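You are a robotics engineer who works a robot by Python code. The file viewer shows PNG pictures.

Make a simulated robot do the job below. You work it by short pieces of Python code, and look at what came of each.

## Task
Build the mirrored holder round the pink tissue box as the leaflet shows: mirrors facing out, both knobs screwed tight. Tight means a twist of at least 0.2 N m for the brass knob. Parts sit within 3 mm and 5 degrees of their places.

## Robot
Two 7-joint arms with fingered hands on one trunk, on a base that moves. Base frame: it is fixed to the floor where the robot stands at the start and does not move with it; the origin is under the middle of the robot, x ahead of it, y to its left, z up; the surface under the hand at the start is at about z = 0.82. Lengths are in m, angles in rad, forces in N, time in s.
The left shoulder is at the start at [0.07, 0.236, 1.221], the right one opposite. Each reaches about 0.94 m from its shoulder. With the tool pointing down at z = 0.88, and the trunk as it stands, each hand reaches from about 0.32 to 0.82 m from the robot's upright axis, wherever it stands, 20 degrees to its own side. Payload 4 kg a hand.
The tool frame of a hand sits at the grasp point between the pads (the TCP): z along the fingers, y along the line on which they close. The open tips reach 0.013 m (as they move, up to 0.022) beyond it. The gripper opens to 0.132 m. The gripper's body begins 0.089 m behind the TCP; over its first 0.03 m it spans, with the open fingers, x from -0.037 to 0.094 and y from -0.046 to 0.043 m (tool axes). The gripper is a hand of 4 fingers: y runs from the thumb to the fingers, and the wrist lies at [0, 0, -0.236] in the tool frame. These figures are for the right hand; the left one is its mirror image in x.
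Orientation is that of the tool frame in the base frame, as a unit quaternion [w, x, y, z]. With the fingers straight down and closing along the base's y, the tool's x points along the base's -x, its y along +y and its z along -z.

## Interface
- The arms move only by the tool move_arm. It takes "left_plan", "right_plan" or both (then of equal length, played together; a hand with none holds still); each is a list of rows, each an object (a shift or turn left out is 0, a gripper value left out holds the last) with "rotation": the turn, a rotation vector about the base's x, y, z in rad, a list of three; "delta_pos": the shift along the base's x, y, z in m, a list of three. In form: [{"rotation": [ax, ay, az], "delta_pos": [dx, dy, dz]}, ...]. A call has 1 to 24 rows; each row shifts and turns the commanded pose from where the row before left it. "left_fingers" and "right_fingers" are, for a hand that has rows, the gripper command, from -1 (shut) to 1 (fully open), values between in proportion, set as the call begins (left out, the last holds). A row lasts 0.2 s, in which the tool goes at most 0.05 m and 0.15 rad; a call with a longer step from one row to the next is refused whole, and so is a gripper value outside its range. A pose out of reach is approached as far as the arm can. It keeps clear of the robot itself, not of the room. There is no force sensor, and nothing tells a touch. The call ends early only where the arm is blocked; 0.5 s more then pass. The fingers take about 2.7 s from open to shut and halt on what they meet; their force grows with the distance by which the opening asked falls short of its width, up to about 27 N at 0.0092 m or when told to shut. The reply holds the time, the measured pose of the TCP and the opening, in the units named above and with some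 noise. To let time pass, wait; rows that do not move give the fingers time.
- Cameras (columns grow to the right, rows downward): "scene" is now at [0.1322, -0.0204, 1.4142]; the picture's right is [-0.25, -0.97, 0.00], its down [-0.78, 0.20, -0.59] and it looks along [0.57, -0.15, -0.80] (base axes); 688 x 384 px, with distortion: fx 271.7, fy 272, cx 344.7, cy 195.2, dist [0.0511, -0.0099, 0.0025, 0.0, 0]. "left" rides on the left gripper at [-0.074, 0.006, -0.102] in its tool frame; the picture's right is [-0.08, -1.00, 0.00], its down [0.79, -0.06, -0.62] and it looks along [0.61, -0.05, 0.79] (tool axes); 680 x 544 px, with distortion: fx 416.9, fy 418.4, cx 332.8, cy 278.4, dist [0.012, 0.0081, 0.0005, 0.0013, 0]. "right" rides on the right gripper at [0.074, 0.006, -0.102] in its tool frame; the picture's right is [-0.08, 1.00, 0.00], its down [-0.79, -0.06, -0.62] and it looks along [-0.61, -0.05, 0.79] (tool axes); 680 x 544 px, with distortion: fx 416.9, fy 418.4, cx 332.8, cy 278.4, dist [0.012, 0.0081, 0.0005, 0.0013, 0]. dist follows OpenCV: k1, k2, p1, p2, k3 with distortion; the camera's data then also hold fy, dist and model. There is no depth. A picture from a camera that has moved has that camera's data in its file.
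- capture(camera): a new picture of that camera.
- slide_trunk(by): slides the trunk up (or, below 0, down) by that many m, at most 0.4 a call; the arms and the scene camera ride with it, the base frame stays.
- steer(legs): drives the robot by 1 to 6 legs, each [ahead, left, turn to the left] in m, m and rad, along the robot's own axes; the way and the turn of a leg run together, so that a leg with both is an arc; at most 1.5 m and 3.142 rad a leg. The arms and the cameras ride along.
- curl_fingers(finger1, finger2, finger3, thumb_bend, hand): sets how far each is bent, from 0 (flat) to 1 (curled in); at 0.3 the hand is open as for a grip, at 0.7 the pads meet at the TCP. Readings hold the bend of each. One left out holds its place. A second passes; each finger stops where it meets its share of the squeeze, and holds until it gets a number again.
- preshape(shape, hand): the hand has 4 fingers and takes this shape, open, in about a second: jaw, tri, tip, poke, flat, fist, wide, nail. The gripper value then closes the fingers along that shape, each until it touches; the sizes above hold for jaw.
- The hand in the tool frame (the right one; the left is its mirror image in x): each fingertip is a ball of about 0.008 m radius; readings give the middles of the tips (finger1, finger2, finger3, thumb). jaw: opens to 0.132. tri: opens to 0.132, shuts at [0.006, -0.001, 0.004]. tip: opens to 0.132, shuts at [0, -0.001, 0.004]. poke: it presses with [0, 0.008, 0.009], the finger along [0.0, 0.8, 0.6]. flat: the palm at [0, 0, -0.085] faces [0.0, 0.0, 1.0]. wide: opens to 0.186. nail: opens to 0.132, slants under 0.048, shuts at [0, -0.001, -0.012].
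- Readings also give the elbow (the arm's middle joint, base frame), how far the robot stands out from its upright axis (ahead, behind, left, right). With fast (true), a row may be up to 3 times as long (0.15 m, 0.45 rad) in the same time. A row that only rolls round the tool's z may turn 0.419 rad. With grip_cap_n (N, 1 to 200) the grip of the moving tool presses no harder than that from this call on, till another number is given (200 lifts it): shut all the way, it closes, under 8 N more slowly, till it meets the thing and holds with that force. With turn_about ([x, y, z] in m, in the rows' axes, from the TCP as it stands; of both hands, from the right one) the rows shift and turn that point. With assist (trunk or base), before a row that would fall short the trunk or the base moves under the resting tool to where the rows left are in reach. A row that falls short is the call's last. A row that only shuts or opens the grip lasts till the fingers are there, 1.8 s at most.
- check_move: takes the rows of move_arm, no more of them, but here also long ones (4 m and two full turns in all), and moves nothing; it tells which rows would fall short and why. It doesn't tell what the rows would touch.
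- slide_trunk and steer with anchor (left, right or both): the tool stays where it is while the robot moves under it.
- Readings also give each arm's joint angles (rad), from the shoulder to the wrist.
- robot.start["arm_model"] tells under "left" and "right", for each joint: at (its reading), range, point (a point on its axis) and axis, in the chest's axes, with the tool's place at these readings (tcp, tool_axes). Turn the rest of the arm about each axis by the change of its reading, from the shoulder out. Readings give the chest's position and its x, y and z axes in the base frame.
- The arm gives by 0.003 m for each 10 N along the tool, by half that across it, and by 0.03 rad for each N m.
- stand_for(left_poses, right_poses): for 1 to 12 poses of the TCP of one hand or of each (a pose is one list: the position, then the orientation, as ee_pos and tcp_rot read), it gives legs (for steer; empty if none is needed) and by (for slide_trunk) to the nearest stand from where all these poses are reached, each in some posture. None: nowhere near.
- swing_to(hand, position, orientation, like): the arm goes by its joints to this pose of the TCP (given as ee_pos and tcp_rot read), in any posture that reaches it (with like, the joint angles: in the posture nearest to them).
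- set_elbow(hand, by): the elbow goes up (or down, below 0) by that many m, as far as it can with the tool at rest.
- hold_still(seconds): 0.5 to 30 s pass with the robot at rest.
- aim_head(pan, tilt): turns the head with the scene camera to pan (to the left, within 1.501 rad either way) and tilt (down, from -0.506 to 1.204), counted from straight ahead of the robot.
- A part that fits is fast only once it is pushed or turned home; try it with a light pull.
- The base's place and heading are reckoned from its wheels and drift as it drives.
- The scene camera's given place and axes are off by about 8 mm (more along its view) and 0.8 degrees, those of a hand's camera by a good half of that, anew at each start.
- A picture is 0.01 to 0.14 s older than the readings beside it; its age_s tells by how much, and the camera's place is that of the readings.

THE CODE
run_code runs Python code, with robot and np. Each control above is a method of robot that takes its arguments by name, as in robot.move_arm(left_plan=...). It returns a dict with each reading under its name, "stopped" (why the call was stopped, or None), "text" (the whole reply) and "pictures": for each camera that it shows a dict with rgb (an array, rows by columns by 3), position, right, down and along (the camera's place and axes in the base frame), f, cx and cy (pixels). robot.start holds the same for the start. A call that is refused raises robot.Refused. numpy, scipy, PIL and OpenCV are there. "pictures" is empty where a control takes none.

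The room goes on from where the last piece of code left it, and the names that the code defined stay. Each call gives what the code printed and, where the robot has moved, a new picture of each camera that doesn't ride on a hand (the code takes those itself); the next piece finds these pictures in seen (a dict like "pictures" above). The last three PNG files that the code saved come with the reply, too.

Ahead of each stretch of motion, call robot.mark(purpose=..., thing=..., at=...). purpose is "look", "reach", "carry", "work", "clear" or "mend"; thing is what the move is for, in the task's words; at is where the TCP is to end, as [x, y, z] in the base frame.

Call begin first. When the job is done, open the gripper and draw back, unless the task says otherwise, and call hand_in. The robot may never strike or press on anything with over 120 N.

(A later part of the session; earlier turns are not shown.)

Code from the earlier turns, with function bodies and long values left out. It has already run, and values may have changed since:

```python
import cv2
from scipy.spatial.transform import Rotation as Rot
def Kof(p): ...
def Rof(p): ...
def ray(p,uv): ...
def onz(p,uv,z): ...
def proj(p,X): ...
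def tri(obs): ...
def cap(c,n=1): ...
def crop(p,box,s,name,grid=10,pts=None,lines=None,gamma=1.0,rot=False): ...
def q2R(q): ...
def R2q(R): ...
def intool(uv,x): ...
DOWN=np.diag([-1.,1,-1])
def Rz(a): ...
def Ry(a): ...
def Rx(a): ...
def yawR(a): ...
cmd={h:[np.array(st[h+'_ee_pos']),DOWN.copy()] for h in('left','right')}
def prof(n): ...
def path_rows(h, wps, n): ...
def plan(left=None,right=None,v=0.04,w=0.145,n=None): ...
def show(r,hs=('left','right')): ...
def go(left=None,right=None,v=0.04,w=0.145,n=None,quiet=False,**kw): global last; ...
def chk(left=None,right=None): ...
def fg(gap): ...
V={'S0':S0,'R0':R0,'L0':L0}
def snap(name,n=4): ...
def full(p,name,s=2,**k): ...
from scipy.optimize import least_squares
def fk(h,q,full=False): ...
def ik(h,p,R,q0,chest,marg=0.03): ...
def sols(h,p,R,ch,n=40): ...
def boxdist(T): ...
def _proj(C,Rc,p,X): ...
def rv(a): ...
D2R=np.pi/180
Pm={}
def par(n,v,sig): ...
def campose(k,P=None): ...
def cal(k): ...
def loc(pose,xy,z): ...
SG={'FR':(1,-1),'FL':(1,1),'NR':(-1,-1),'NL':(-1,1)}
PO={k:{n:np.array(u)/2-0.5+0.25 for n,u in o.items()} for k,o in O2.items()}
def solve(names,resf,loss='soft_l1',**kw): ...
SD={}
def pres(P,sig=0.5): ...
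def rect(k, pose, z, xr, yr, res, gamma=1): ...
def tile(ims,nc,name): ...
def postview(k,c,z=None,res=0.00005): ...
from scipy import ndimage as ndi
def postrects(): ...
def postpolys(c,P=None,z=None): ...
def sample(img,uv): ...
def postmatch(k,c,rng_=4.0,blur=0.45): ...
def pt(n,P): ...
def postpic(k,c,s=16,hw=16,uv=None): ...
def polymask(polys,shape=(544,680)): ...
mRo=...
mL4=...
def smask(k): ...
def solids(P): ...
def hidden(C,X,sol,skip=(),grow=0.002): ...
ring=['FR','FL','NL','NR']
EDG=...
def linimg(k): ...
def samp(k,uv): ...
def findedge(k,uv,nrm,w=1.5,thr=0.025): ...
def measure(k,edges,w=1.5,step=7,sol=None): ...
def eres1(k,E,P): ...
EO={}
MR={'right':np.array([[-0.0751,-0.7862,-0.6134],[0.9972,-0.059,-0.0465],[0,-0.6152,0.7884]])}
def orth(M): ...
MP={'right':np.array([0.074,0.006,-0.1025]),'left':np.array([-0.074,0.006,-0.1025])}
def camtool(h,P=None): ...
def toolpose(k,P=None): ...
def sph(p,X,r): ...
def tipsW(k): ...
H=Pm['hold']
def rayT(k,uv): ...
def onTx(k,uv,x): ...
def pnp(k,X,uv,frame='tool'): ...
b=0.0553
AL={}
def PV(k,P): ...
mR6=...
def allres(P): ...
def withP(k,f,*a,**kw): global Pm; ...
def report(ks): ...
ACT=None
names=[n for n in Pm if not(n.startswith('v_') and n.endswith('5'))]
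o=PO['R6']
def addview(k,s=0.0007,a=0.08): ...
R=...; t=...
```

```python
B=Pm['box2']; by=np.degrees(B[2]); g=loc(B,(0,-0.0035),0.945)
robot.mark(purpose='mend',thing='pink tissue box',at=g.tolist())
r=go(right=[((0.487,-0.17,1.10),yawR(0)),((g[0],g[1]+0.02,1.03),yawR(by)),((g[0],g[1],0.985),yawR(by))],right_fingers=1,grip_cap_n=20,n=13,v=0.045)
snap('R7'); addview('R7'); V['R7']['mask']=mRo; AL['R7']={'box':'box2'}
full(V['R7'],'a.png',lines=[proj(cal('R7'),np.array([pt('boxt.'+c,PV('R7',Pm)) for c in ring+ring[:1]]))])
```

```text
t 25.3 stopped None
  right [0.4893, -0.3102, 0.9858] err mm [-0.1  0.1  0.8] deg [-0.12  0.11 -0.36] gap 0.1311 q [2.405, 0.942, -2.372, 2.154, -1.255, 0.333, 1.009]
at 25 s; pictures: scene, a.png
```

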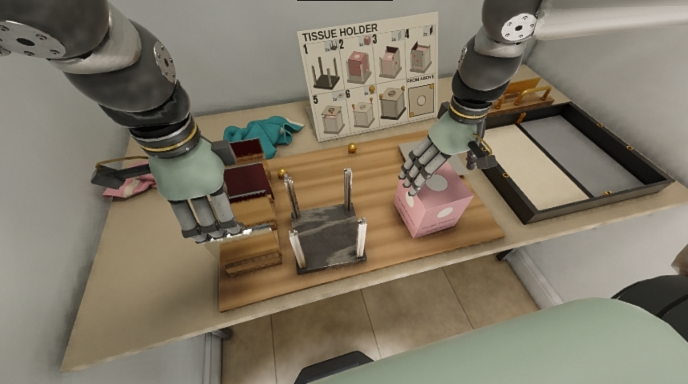

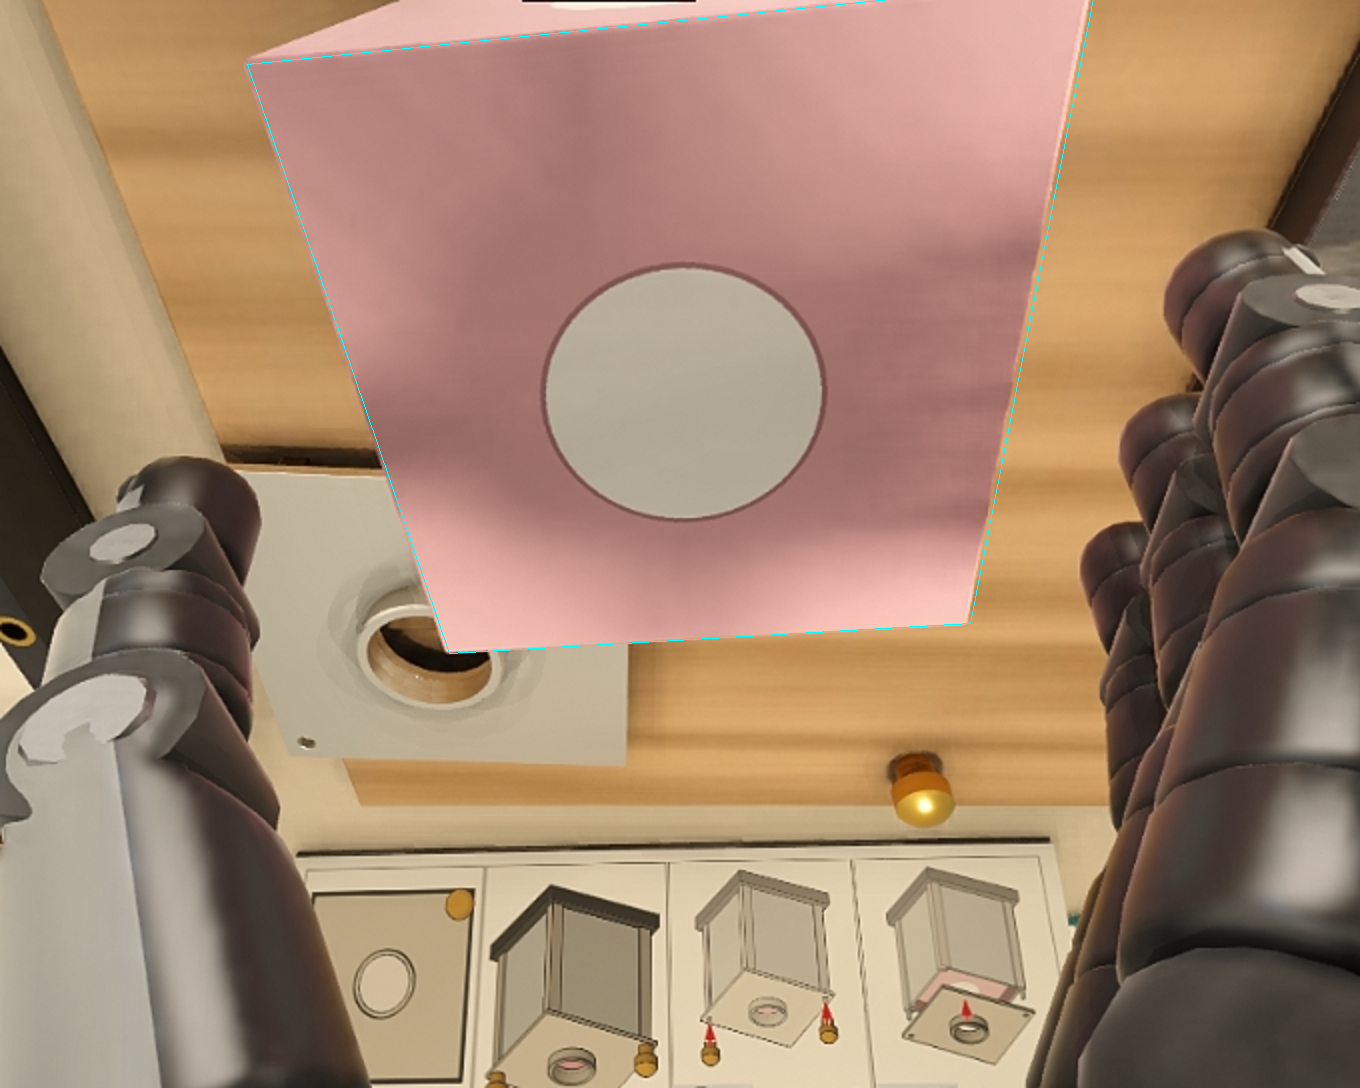

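```python
def boxintool(k):
    a=V[k]['rgb'].astype(int); return None
r=go(right=((g[0],g[1],0.9435),yawR(by+0.2)),v=0.02)
r=go(right=tuple(cmd['right']),n=1,right_fingers=-1,grip_cap_n=20)
print(r['right_fingertips'],r['right_bend'])
snap('R8',2)
r=go(right=((g[0],g[1],0.952),yawR(by+0.2)),n=3)
print(r['right_fingertips'],r['right_bend'])
snap('R9',2); snap('L9',2); snap('S9',2)
tile([full(V['R8'],'tmp.jpg',1),full(V['R9'],'tmp.jpg',1)],2,'a.png'); crop(V['S9'],(380,130,490,250),9,'b.png',grid=0)
```

```text
t 26.3 stopped None
  right [0.4896, -0.3094, 0.9435] err mm [0.2 0.9 0. ] deg [-0.12  0.22  0.01] gap 0.1311 q [2.269, 0.965, -2.337, 2.147, -1.232, 0.229, 0.998]
t 27.8 stopped None
  right [0.4894, -0.3094, 0.944] err mm [-0.   0.9  0.5] deg [-0.12  0.22  0.01] gap 0.1106 q [2.271, 0.965, -2.339, 2.147, -1.232, 0.229, 0.997]
[[0.0226, 0.0621, 0.0055], [0.0001, 0.062, 0.0059], [-0.0227, 0.061, 0.0055], [0.0, -0.0626, 0.0046]] [0.37, 0.37, 0.38, 0.37]
t 28.8 stopped None
  right [0.4893, -0.3107, 0.9519] err mm [-0.1 -0.4 -0.1] deg [-0.12  0.22  0.01] gap 0.1058 q [2.286, 0.967, -2.33, 2.147, -1.248, 0.246, 0.995]
[[0.0233, 0.0606, 0.0061], [-0.0008, 0.0604, 0.006], [-0.0228, 0.0607, 0.0058], [0.0001, -0.0604, 0.0044]] [0.38, 0.38, 0.39, 0.38]
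at 29 s; pictures: scene, a.png, b.png
```

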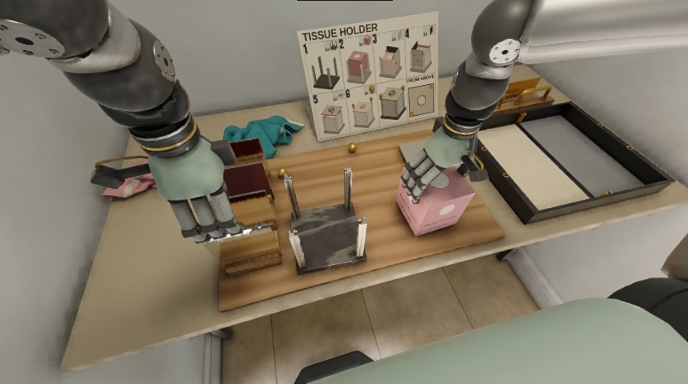

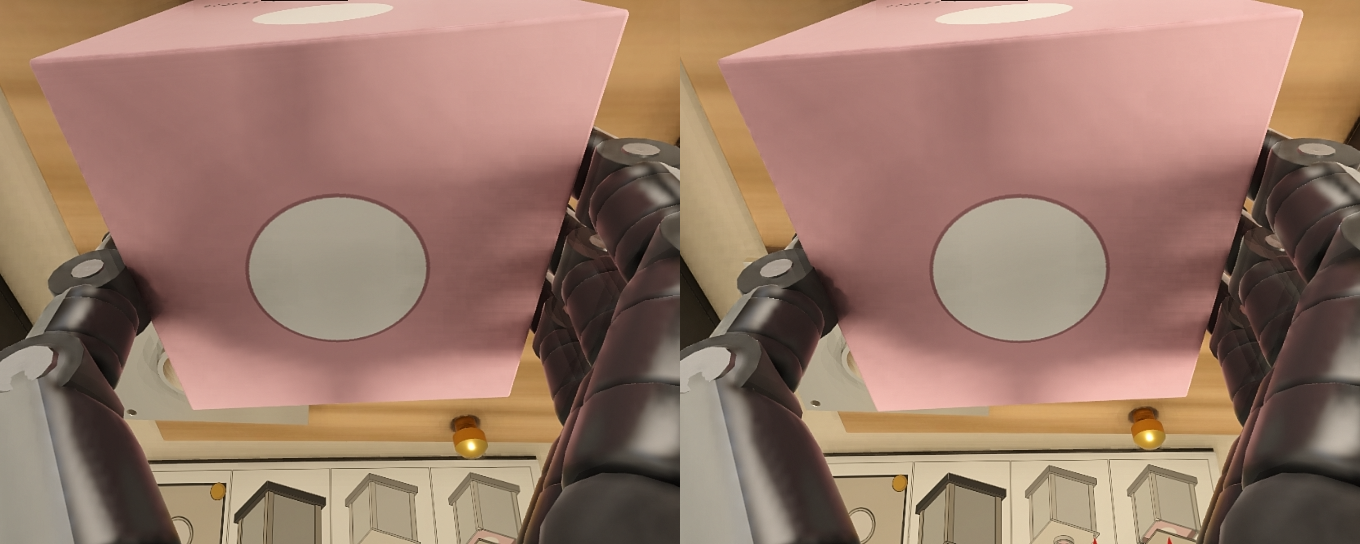

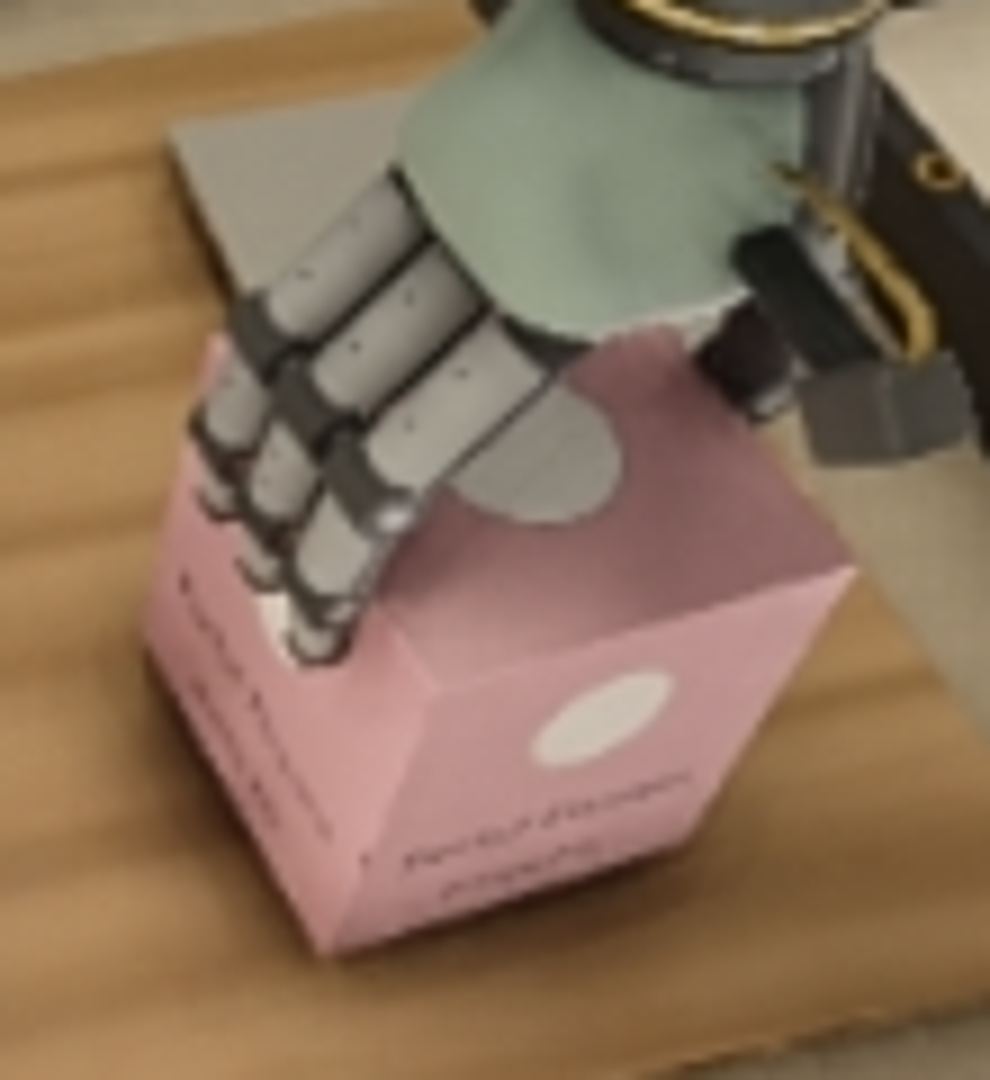

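```python
def fitrigid(views,corners,edges,T0,w=(4,2,1.2),step=8,prior=None,occl=None,thr=0.025):
    # views: list of (k,C,R); corners: dict name->local xyz; T0=(t,R). returns refined (t,R)
    t,Rm=T0
    for ww in w:
        obs=[]
        for k,C,R in views:
            p=V[k]; Hh,W=p['rgb'].shape[:2]
            for a,b in edges[k] if isinstance(edges,dict) else edges:
                A,B=np.array(corners[a]),np.array(corners[b]); n=max(int(np.linalg.norm(np.diff(_proj(C,R,p,[t+Rm@A,t+Rm@B]),axis=0))/step),1); n=min(n,80)
                Xl=A+((np.arange(n)+.5)/n)[:,None]*(B-A); X=Xl@Rm.T+t; uv=_proj(C,R,p,X); tg=_proj(C,R,p,X+1e-3*Rm@(B-A))-uv; tg/=np.linalg.norm(tg,axis=1)[:,None]; nr=np.c_[-tg[:,1],tg[:,0]]
                ok=(uv[:,0]>4)&(uv[:,0]<W-5)&(uv[:,1]>4)&(uv[:,1]<Hh-5)
                if 'mask' in p: ok[ok]&=~p['mask'][uv[ok,1].astype(int),uv[ok,0].astype(int)]
                if occl is not None: ok&=~hidden(C,X,occl)
                if not ok.any(): continue
                d,gd=findedge(k,uv[ok],nr[ok],ww,thr)
                if gd.any(): obs.append((k,C,R,Xl[ok][gd],(uv[ok]+d[:,None]*nr[ok])[gd],nr[ok][gd],a,b))
        def res(x,raw=False):
            tt,RR=t+x[:3],rv(x[3:])@Rm
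            r=[((_proj(C,R,V[k],Xl@RR.T+tt)-uv)*nr).sum(1) for k,C,R,Xl,uv,nr,a,b in obs]
            if raw: return r
            r=np.concatenate([np.sign(q)*np.sqrt(np.log1p((q/0.5)**2))*1.6/np.sqrt(max(len(q)/3,1)) for q in r])
            pr=np.r_[tt-T0[0],Rot.from_matrix(RR@T0[1].T).as_rotvec()]/(prior if prior is not None else np.array([.01]*3+[.1]*3))
            return np.r_[r,pr]
        s=least_squares(res,np.zeros(6),x_scale=0.001); rr=res(s.x,True); t,Rm=t+s.x[:3],rv(s.x[3:])@Rm
    sd=np.sqrt(np.diag(np.linalg.pinv(s.jac.T@s.jac)))
    return t,Rm,sd,[(o[0],o[6],o[7],len(q),float(np.round(np.median(q),2))) for o,q in zip(obs,rr)]
bd=Pm['boxd']; BC={'t'+c:(sx*bd[0]/2,sy*bd[1]/2,0) for c,(sx,sy) in SG.items()}; BC.update({'b'+c:(sx*bd[0]/2,sy*bd[1]/2,-bd[2]) for c,(sx,sy) in SG.items()})
topE=[('t'+ring[i],'t'+ring[(i+1)%4]) for i in range(4)]
mRb=polymask([[(0,680),(90,540),(200,450),(260,520),(330,660),(280,860),(350,1088),(0,1088)],[(1360,270),(1170,240),(1040,660),(1140,860),(1040,1088),(1360,1088)]])
def boxT(k,T0):
    V[k]['mask']=mRb; c,r_=camtool('right')
    t,R,sd,inf=fitrigid([(k,c,r_)],BC,topE+[('tNR','bNR'),('tNL','bNL')],T0,w=(7,3,1.5),thr=0.012)
    print(k,'box top in tool mm',np.round(t*1000,1),'deg',np.round(np.degrees(Rot.from_matrix(DOWN@R).as_rotvec()),2)); return t,R
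T8=boxT('R8',(np.array([0,0.002,-0.015]),DOWN)); T9=boxT('R9',T8)
robot.mark(purpose='carry',thing='pink tissue box',at=[H[0],H[1],0.965])
r=go(right=((g[0],g[1]+0.004,0.995),yawR(by)),n=4)
snap('R10',2); T10=boxT('R10',T9); print(r['right_fingertips'])
```

```text
R8 box top in tool mm [  0.5   1.5 -14.1] deg [-1.02 -0.5  -0.54]
R9 box top in tool mm [  0.1   1.7 -11.9] deg [-0.83 -0.35 -0.44]
t 30.2 stopped None
  right [0.4896, -0.3063, 0.996] err mm [0.2 0.  1. ] deg [-0.12  0.23  0.21] gap 0.1056 q [2.363, 0.962, -2.274, 2.147, -1.326, 0.344, 0.998]
R10 box top in tool mm [  0.1   1.7 -11.8] deg [-0.79 -0.35 -0.44]
[[0.0233, 0.0606, 0.0061], [-0.0008, 0.0604, 0.006], [-0.0228, 0.0607, 0.0058], [0.0001, -0.0604, 0.0044]]
at 30 s; pictures: scene
```

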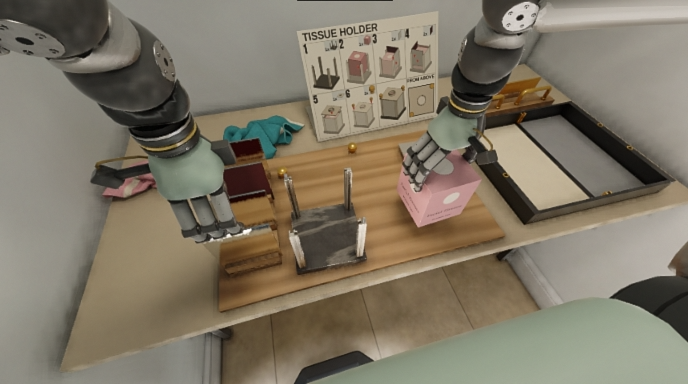

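```python
H=Pm['hold']; hy=np.degrees(H[2])
wp=[((0.487,-0.285,1.07),yawR(3)),((0.486,-0.245,1.122),yawR(1.5)),((0.485,-0.19,1.137),yawR(-0.5)),((H[0],H[1]-0.001,1.133),yawR(hy))]
r=go(right=wp,v=0.03)
for k in('R11','L11','S11'): snap(k); addview(k)
T11=boxT('R11',T10)
full(V['L11'],'a.png'); crop(V['S11'],(250,100,420,300),6,'b.png',grid=0)
```

```text
t 34.2 stopped None
  right [0.4866, -0.0572, 1.134] err mm [1.3 1.3 1. ] deg [ 0.46 -0.02  0.06] gap 0.1052 q [2.47, 0.342, -1.944, 1.944, -1.203, 0.763, 1.655]
R11 box top in tool mm [ -0.    1.2 -11.8] deg [ 0.05 -0.27 -0.37]
at 34 s; pictures: scene, a.png, b.png
```

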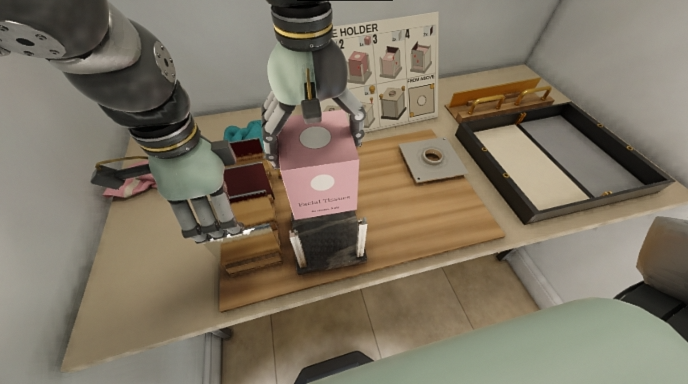

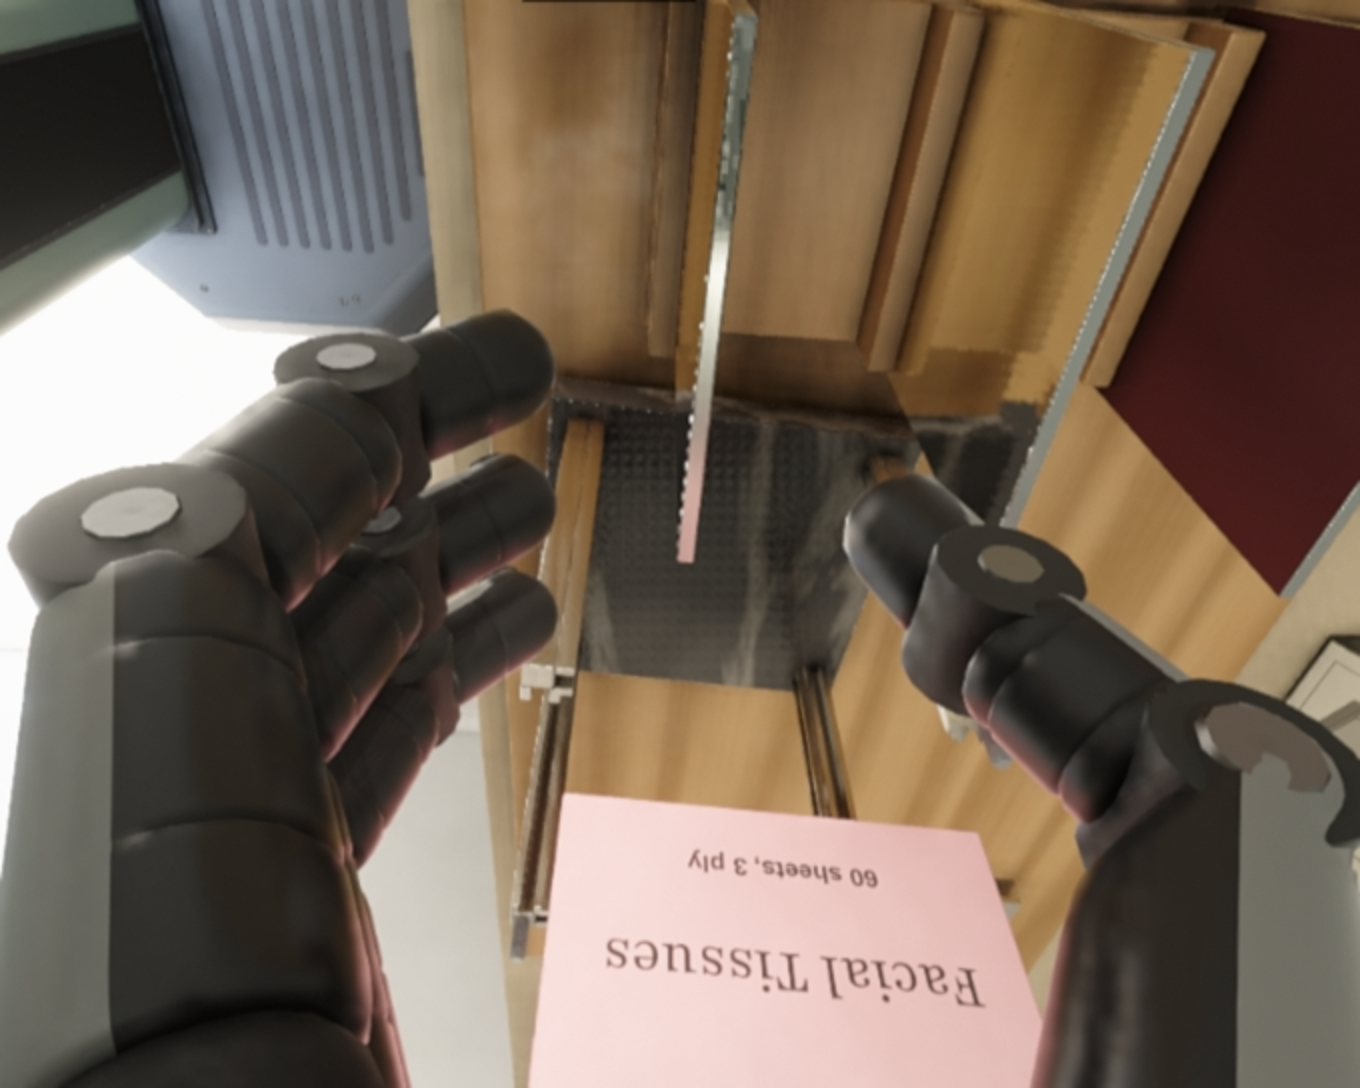

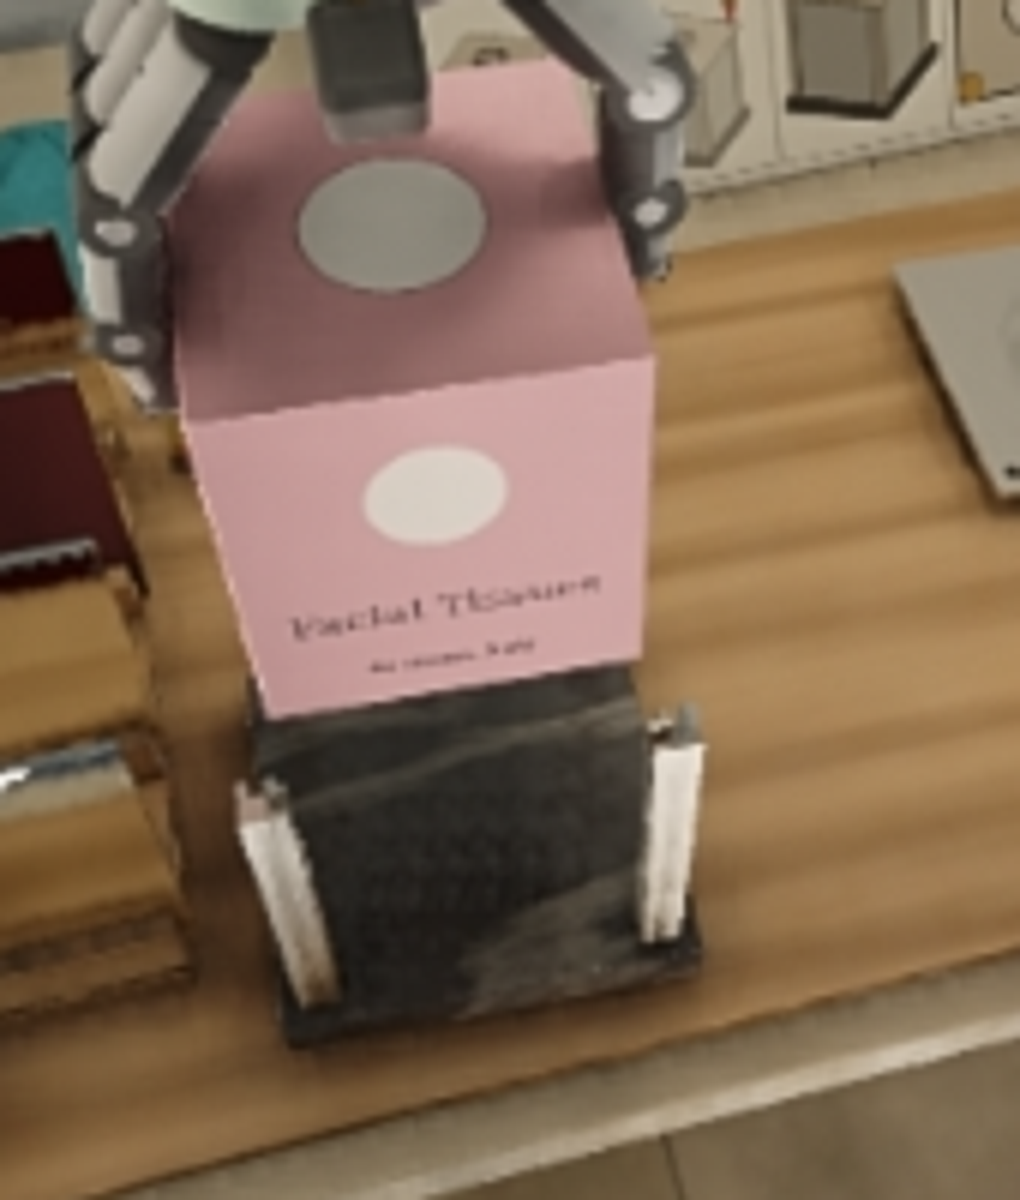

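```python
par('gone',[5,5,0],1)
def localize(k,owners,posts=(),extra=None,w=(3,1.5),al=None,free=()):
    global ACT
    AL[k]=al if al is not None else AL.get(k,{}); PO.setdefault(k,{}); ACT=[k]
    for ww in w:
        sol=solids(PV(k,Pm)); sol.update(extra or {})
        EO[k]=withP(k,measure,[e for e in EDG if e[2] in owners],ww,sol=sol)
        for c in posts:
            uv,d,sc=withP(k,postmatch,c,3.0); PO[k]['pc.'+c]=uv
        solve(['v_'+k]+list(free),allres)
    report([k]); ACT=None
def inH(t,R=None,Hh=None):
    Hh=Pm['hold'] if Hh is None else Hh; Rh=rv([0,0,Hh[2]]); o=np.r_[Hh[:2],Pm['zb'][0]+Pm['holdd'][3]]
    a=np.round(Rh.T@(t-o)*1000,1)
    return a if R is None else (a,np.round(np.degrees(Rot.from_matrix(Rh.T@R).as_rotvec()),2))
def boxW(n,T,postsL=('NL',)):
    kL,kS,kR='L%s'%n,'S%s'%n,'R%s'%n
    t,R=toolpose(kR); t0,R0_=t+R@T[0],R@T[1]
    ex={'hb':(t0,R0_,np.array([-.056,-.056,-.125]),np.array([.056,.056,0]))}
    V[kL]['mask']=V['L6']['mask']; V[kS]['mask']=smask(kS)
    localize(kL,['base','M1','M2','M3'],postsL,ex,al={'box':'gone'}); localize(kS,['base','lid'],(),ex,al={'box':'gone'})
    print('from right hand: bottom centre',inH(t0+R0_@[0,0,-bd[2]],R0_))
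    E={kL:[('bNL','bFL'),('bNL','tNL'),('bFL','tFL')],kS:topE+[('bNL','bNR'),('bNL','tNL'),('bNR','tNR')]}
    t1,R1,sd,inf=fitrigid([(k,*campose(k)) for k in E],BC,E,(t0,R0_),w=(5,2.5,1.5),step=6,prior=np.array([.003]*3+[.01]*3))
    print('seen: bottom centre',inH(t1+R1@[0,0,-bd[2]],R1),np.round(sd*1000,1)); print(inf); return t1,R1
tb,Rb=boxW(11,T11)
```

```text
L11 v [-0.1 -0.1  0.6  0.8  0.9 -2.1] edges 10 rms 0.70 [('M2.FR', 'M2.FL', 0.9), ('M3.FR', 'M3.FL', -0.7), ('M1.FL', 'M1.NL', 0.6), ('M2.FL', 'M2.NL', -1.0)] {'pc.NL': [0.7, 0.1]}
S11 v [ 0.1  0.2  0.2  0.2 -0.2  0.5] edges 7 rms 0.54 [] {}
from right hand: bottom centre (array([ 1.7,  2.8, 28.1]), array([ 0.46, -0.17, -0.29]))
seen: bottom centre (array([ 1.1,  4. , 30.8]), array([-0.21, -0.15, -0.35])) [0.2 0.3 0.2 4.  2.3 3. ]
[('L11', 'bNL', 'bFL', 3, 0.02), ('L11', 'bNL', 'tNL', 36, -0.04), ('L11', 'bFL', 'tFL', 4, 0.26), ('S11', 'tNL', 'tNR', 8, -0.05), ('S11', 'tNR', 'tFR', 1, 0.05), ('S11', 'bNL', 'bNR', 10, -0.07), ('S11', 'bNL', 'tNL', 2, -0.4), ('S11', 'bNR', 'tNR', 8, 0.05)]
at 34 s; pictures: none, as the robot has not moved
```

```python
def seedview(k,k0):
    C,R=campose(k0); Pm['v_'+k]=np.zeros(6); C1,R1=campose(k)
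    Pm['v_'+k]=np.r_[C-C1,Rot.from_matrix(R@R1.T).as_rotvec()]
def fitpts(obs,corners,T0,prior=(.004,.02)):
    def res(x):
        t,R=T0[0]+x[:3],rv(x[3:])@T0[1]
        return np.r_[np.concatenate([(_proj(*campose(k),V[k],t+R@np.array(corners[n]))[0]-uv)/0.5 for k,n,uv in obs]),x[:3]/prior[0],x[3:]/prior[1]]
    s=least_squares(res,np.zeros(6),x_scale=0.001); print('pt res',np.round(s.fun[:-6]*0.5,1)); return T0[0]+s.x[:3],rv(s.x[3:])@T0[1]
seedview('L11','L6'); seedview('S11','S6')
ex={'hb':(tb,Rb,np.array([-.057,-.057,-.127]),np.array([.057,.057,0]))}
localize('L11',['base','M1','M2','M3'],('NL',),ex,w=(1.5,1.2)); localize('S11',['base','lid'],(),ex,w=(1.5,1.2))
T=fitpts([('L11','bNL',(281.3,396.3)),('L11','bFL',(488.8,415.8)),('S11','tNL',(280.7,170.3)),('S11','tNR',(358.7,158.7)),('S11','bNL',(294,219.5)),('S11','bNR',(356.2,209)),('S11','tFR',(344.2,109.2))],BC,(tb,Rb))
print(inH(T[0]+T[1]@[0,0,-bd[2]],T[1]))
E={'L11':[('bNL','bFL'),('bNL','tNL'),('bFL','tFL')],'S11':topE+[('bNL','bNR'),('bNL','tNL'),('bNR','tNR')]}
tb,Rb,sd,inf=fitrigid([(k,*campose(k)) for k in E],BC,E,T,w=(2.5,1.5),step=6,prior=np.array([.003]*3+[.01]*3))
print('seen: bottom centre',inH(tb+Rb@[0,0,-bd[2]],Rb),np.round(sd*1000,1)); print(inf)
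```

```text
L11 v [-0.6 -0.4  0.1  0.1 -0.2 -0.2] edges 9 rms 0.48 [] {'pc.NL': [0.4, 0.1]}
S11 v [ 0.2  0.1  0.1  0.5 -0.2  0.1] edges 6 rms 0.31 [] {}
pt res [-0.6 -0.7  0.8 -0.4 -2.3 -0.   2.2 -0.5 -0.3  0.   2.  -0.2  1.3 -0.7]
(array([ 0.7,  0.4, 31.4]), array([-0.65,  0.03, -0.45]))
seen: bottom centre (array([ 0.6, -1. , 30.8]), array([-0.74,  0.02, -0.66])) [0.2 0.4 0.2 4.5 2.  2.8]
[('L11', 'bNL', 'bFL', 34, 0.03), ('L11', 'bNL', 'tNL', 35, 0.01), ('L11', 'bFL', 'tFL', 22, -0.09), ('S11', 'tNL', 'tNR', 9, 0.01), ('S11', 'bNL', 'bNR', 10, 0.2), ('S11', 'bNL', 'tNL', 8, 0.08)]
at 34 s; pictures: none, as the robot has not moved
```

```python
def boxcorn(wx,wy,hh=None):
    B_={'t'+c:(sx*wx/2,sy*wy/2,0) for c,(sx,sy) in SG.items()}; B_.update({'b'+c:(sx*wx/2,sy*wy/2,-(hh or bd[2])) for c,(sx,sy) in SG.items()}); return B_
c_,r_=camtool('right')
for k in('R8','R9','R10','R11'):
    a=V[k]['rgb'].astype(float); m=((a[...,0]-a[...,1])<12)&(a.sum(2)>300); lab,n=ndi.label(m); m=lab==lab[270,340]
    cn=max(cv2.findContours(m.astype(np.uint8),cv2.RETR_EXTERNAL,cv2.CHAIN_APPROX_NONE)[0],key=len)[:,0].astype(float)
    _,d=rayT(k,cn); X=c_+d*((-0.014-c_[2])/d[:,2])[:,None]
    print(k,'oval',np.round(np.array(cv2.fitEllipse((X[:,:2]*1000).astype(np.float32))[1]),2),np.round(X.mean(0)*1000,1),np.ptp(X,axis=0)*1000)
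tile([full(V[k],'tmp.jpg',1) for k in('R8','R9','R10','R11')],2,'a.png')
p=cal('S11'); crop(p,(250,100,400,240),8,'b.png',grid=0,lines=[proj(p,np.array([tb+Rb@BC[a],tb+Rb@BC[b]])) for a,b in E['S11']])
```

```text
R8 oval [46.3  46.54] [  1.1   1.  -14. ] [46.8086 46.4834  0.    ]
R9 oval [45.2 46.6] [  1.1   1.7 -14. ] [46.7969 45.4845  0.    ]
R10 oval [45.18 46.75] [  0.9   1.6 -14. ] [46.9618 45.394   0.    ]
R11 oval [45.34 46.94] [  0.7   1.7 -14. ] [47.171  45.5234  0.    ]
at 34 s; pictures: a.png, b.png
```

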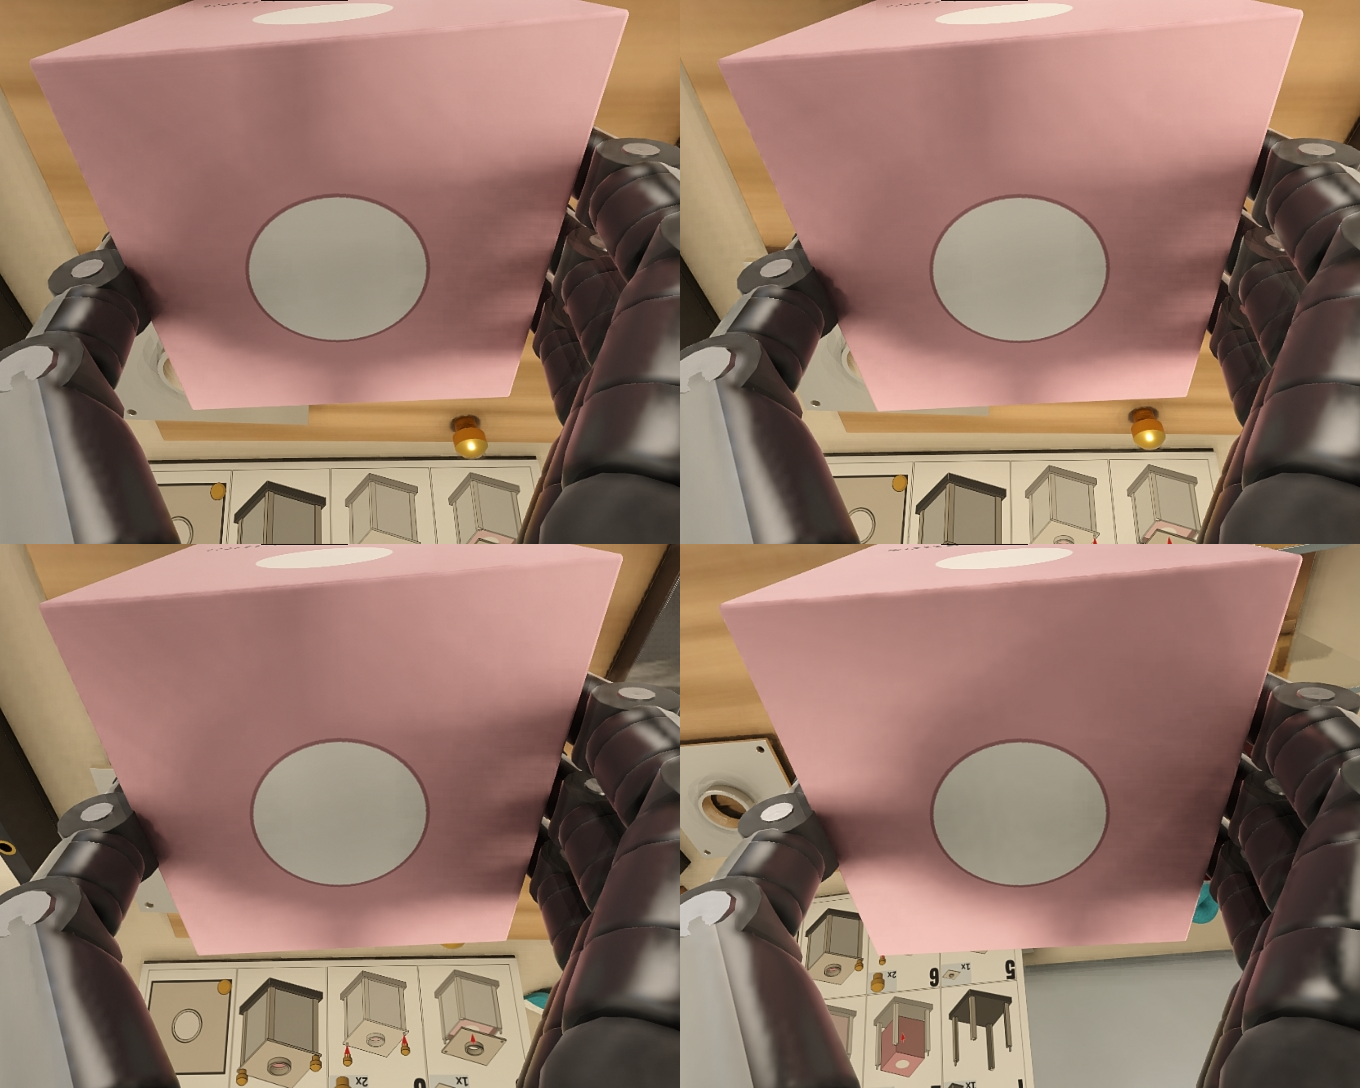

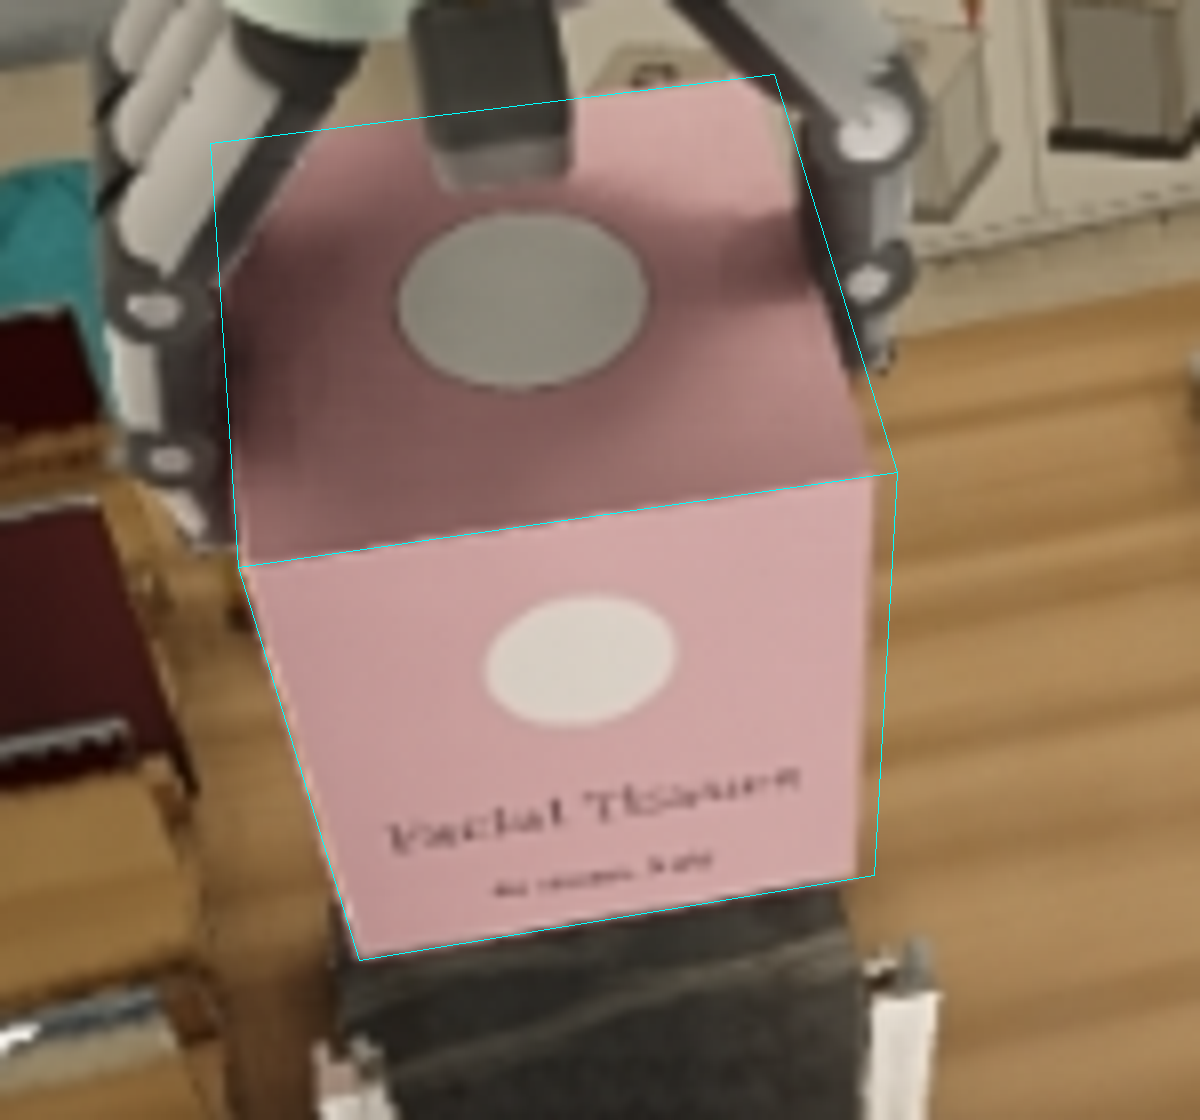

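```python
BCs=boxcorn(bd[0],0.107)
tb,Rb,sd,inf=fitrigid([(k,*campose(k)) for k in E],BCs,E,(tb+[0,0.002,0],Rb),w=(3,1.5),step=6,prior=np.array([.003]*3+[.01]*3))
off,ang=inH(tb+Rb@[0,0,-bd[2]],Rb); print(off,ang,inf)
def correct(h,pivot,dpos,dang):
    # move the point 'pivot' by dpos and turn about it by dang (deg), both in the holder's axes
    Rh=rv([0,0,Pm['hold'][2]]); dR=rv(Rh@np.radians(dang)); p,R=cmd[h]
    return pivot+dR@(p-pivot)+Rh@np.array(dpos),dR@R
assert np.abs(off[:2]).max()<4
p,R=correct('right',tb+Rb@[0,0,-bd[2]],[-off[0]/1000,-off[1]/1000,0],-ang*[0.6,0.6,1])
print(p-cmd['right'][0])
r=go(right=[(p+[0,0,-0.02],R),(p+[0,0,-0.04],R)],v=0.012)
for k in('R12','L12','S12'): snap(k); addview(k)
crop(V['L12'],(230,300,530,544),4,'a.png',grid=0); crop(V['S12'],(260,120,400,280),8,'b.png',grid=0)
```

```text
[ 0.6  1.2 30.7] [-0.62  0.05 -0.71] [('L11', 'bNL', 'bFL', 34, 0.04), ('L11', 'bNL', 'tNL', 35, 0.03), ('L11', 'bFL', 'tFL', 22, -0.1), ('S11', 'tNL', 'tNR', 9, 0.02), ('S11', 'tNR', 'tFR', 1, -0.22), ('S11', 'bNL', 'bNR', 10, 0.23), ('S11', 'bNL', 'tNL', 8, 0.05), ('S11', 'bNR', 'tNR', 8, 0.12)]
[-0.0008 -0.0019 -0.    ]
t 35.6 stopped None
  right [0.4843, -0.061, 1.0928] err mm [-0.2 -0.6 -0.2] deg [-0.02  0.16 -0.19] gap 0.1054 q [2.41, 0.353, -1.974, 2.007, -1.147, 0.672, 1.7]
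at 36 s; pictures: scene, a.png, b.png
```

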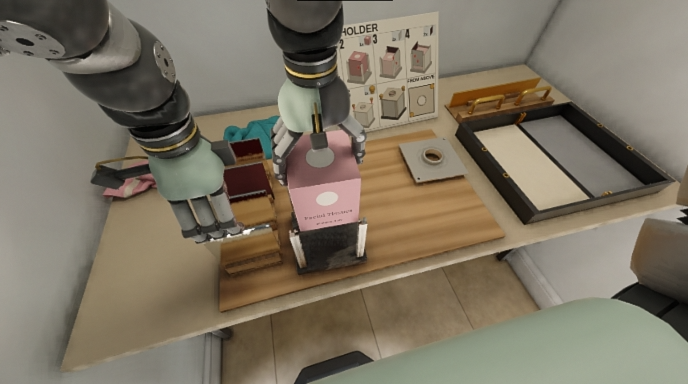

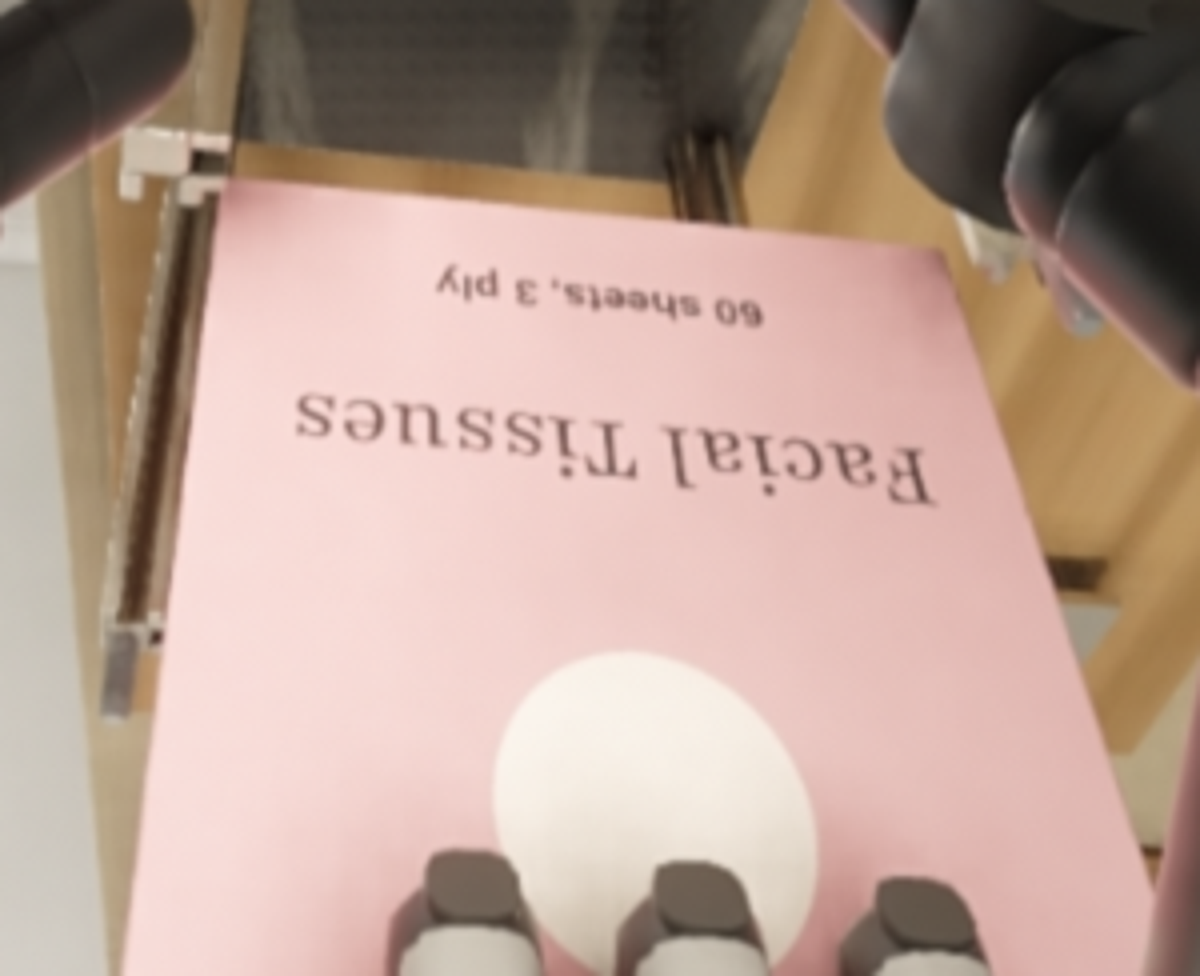

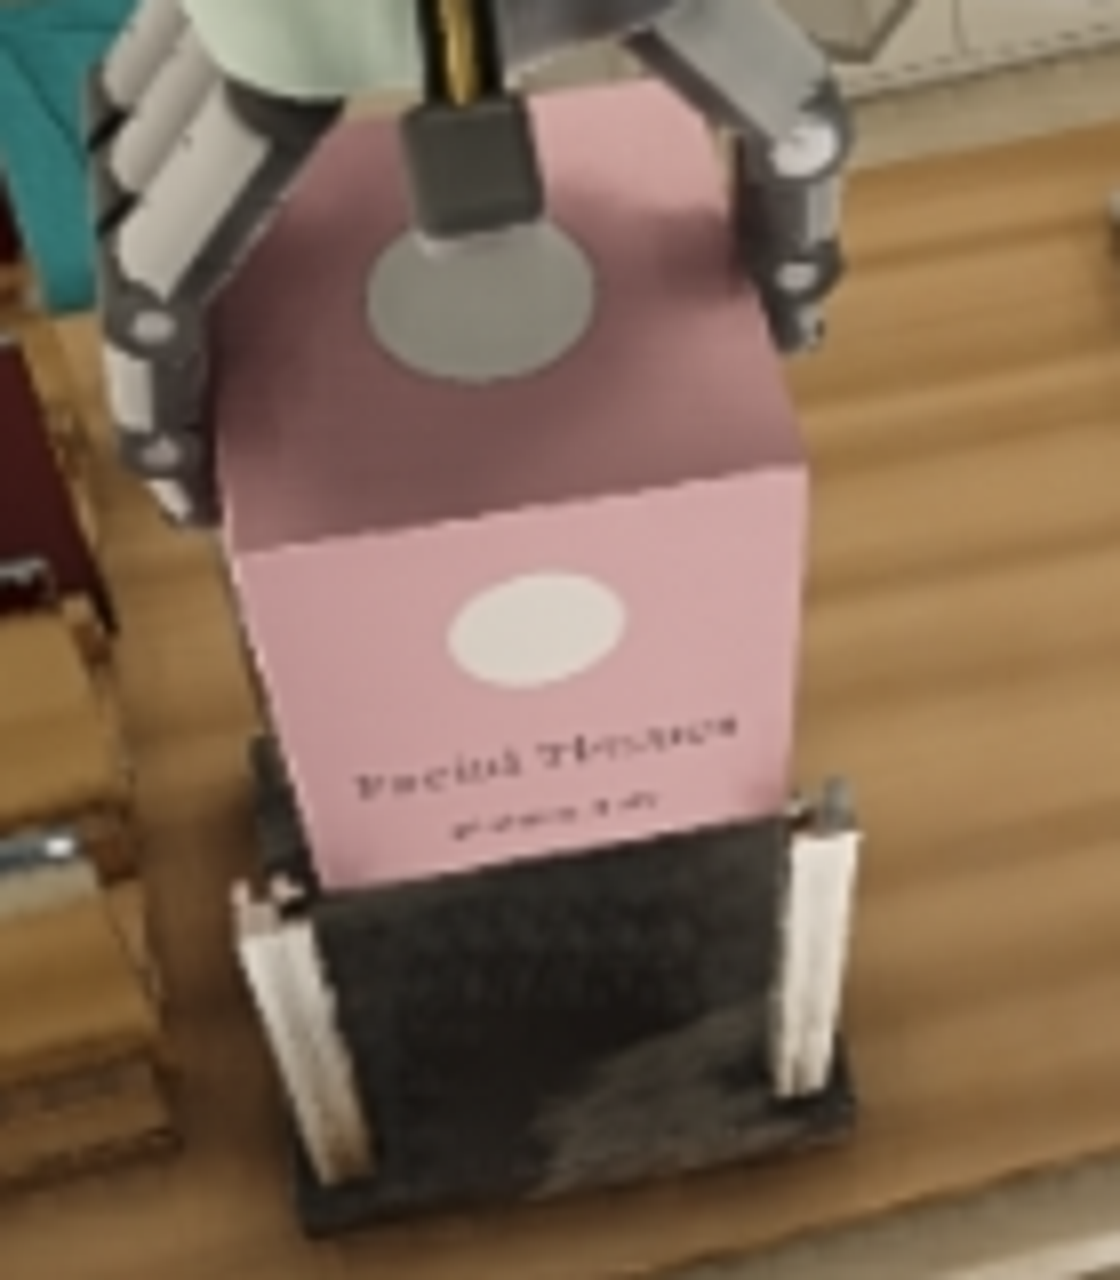

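```python
def boxmeas(n,n0,T0,wy=0.107,EL=None):
    kL,kS='L%s'%n,'S%s'%n
    V[kL]['mask']=V['L6']['mask']; V[kS]['mask']=smask(kS); seedview(kL,'L%s'%n0); seedview(kS,'S%s'%n0)
    ex={'hb':(T0[0],T0[1],np.array([-.058,-.058,-.128]),np.array([.058,.058,0.002]))}
    localize(kL,['base','M1','M2','M3'],('NL',),ex,w=(2,1.2),al={'box':'gone'}); localize(kS,['base','lid'],(),ex,w=(1.5,1.2),al={'box':'gone'})
    E={kL:EL or [('bNL','bFL'),('bNL','tNL'),('bFL','tFL')],kS:topE+[('bNL','bNR'),('bNL','tNL'),('bNR','tNR')]}; Bc=boxcorn(bd[0],wy)
    t,R,sd,inf=fitrigid([(k,*campose(k)) for k in E],Bc,E,T0,w=(5,3,1.5),step=6,prior=np.array([.003]*3+[.015]*3))
    print('bottom',inH(t+R@[0,0,-bd[2]],R),'top',inH(t),inf)
    ims=[]
    for k,bx,s in((kL,(230,230,530,544),3),(kS,(260,120,400,280),6)):
        p=cal(k); ims.append(crop(p,bx,s,'tmp.jpg',grid=0,lines=[proj(p,np.array([t+R@Bc[a],t+R@Bc[b]])) for a,b in E[k]]))
    tile(ims,2,'a.png'); return t,R
T12=boxT('R12',T11)
tb,Rb=boxmeas(12,11,(tb+[-0.001,-0.003,-0.041],rv([0,0,Pm['hold'][2]])))
```

```text
R12 box top in tool mm [ -0.    1.1 -11.7] deg [-0.16 -0.26 -0.35]
L12 v [-0.5 -0.1  0.1 -0.6  0.  -0.8] edges 8 rms 0.49 [('M2.FL', 'M2.NL', -0.7)] {}
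S12 v [ 0.3  0.1  0.1  0.4 -0.4  0.4] edges 6 rms 0.36 [] {}
bottom (array([-0.6, -2.7, -9. ]), array([-0.47,  0.14, -0.2 ])) top [ -0.3  -1.6 115.6] [('L12', 'bNL', 'bFL', 30, 0.1), ('L12', 'bNL', 'tNL', 35, 0.1), ('L12', 'bFL', 'tFL', 30, -0.34), ('S12', 'tNL', 'tNR', 8, 0.16), ('S12', 'tNR', 'tFR', 1, -0.25), ('S12', 'bNL', 'bNR', 9, 0.33), ('S12', 'bNL', 'tNL', 7, 0.03), ('S12', 'bNR', 'tNR', 7, 0.24)]
at 36 s; pictures: a.png
```

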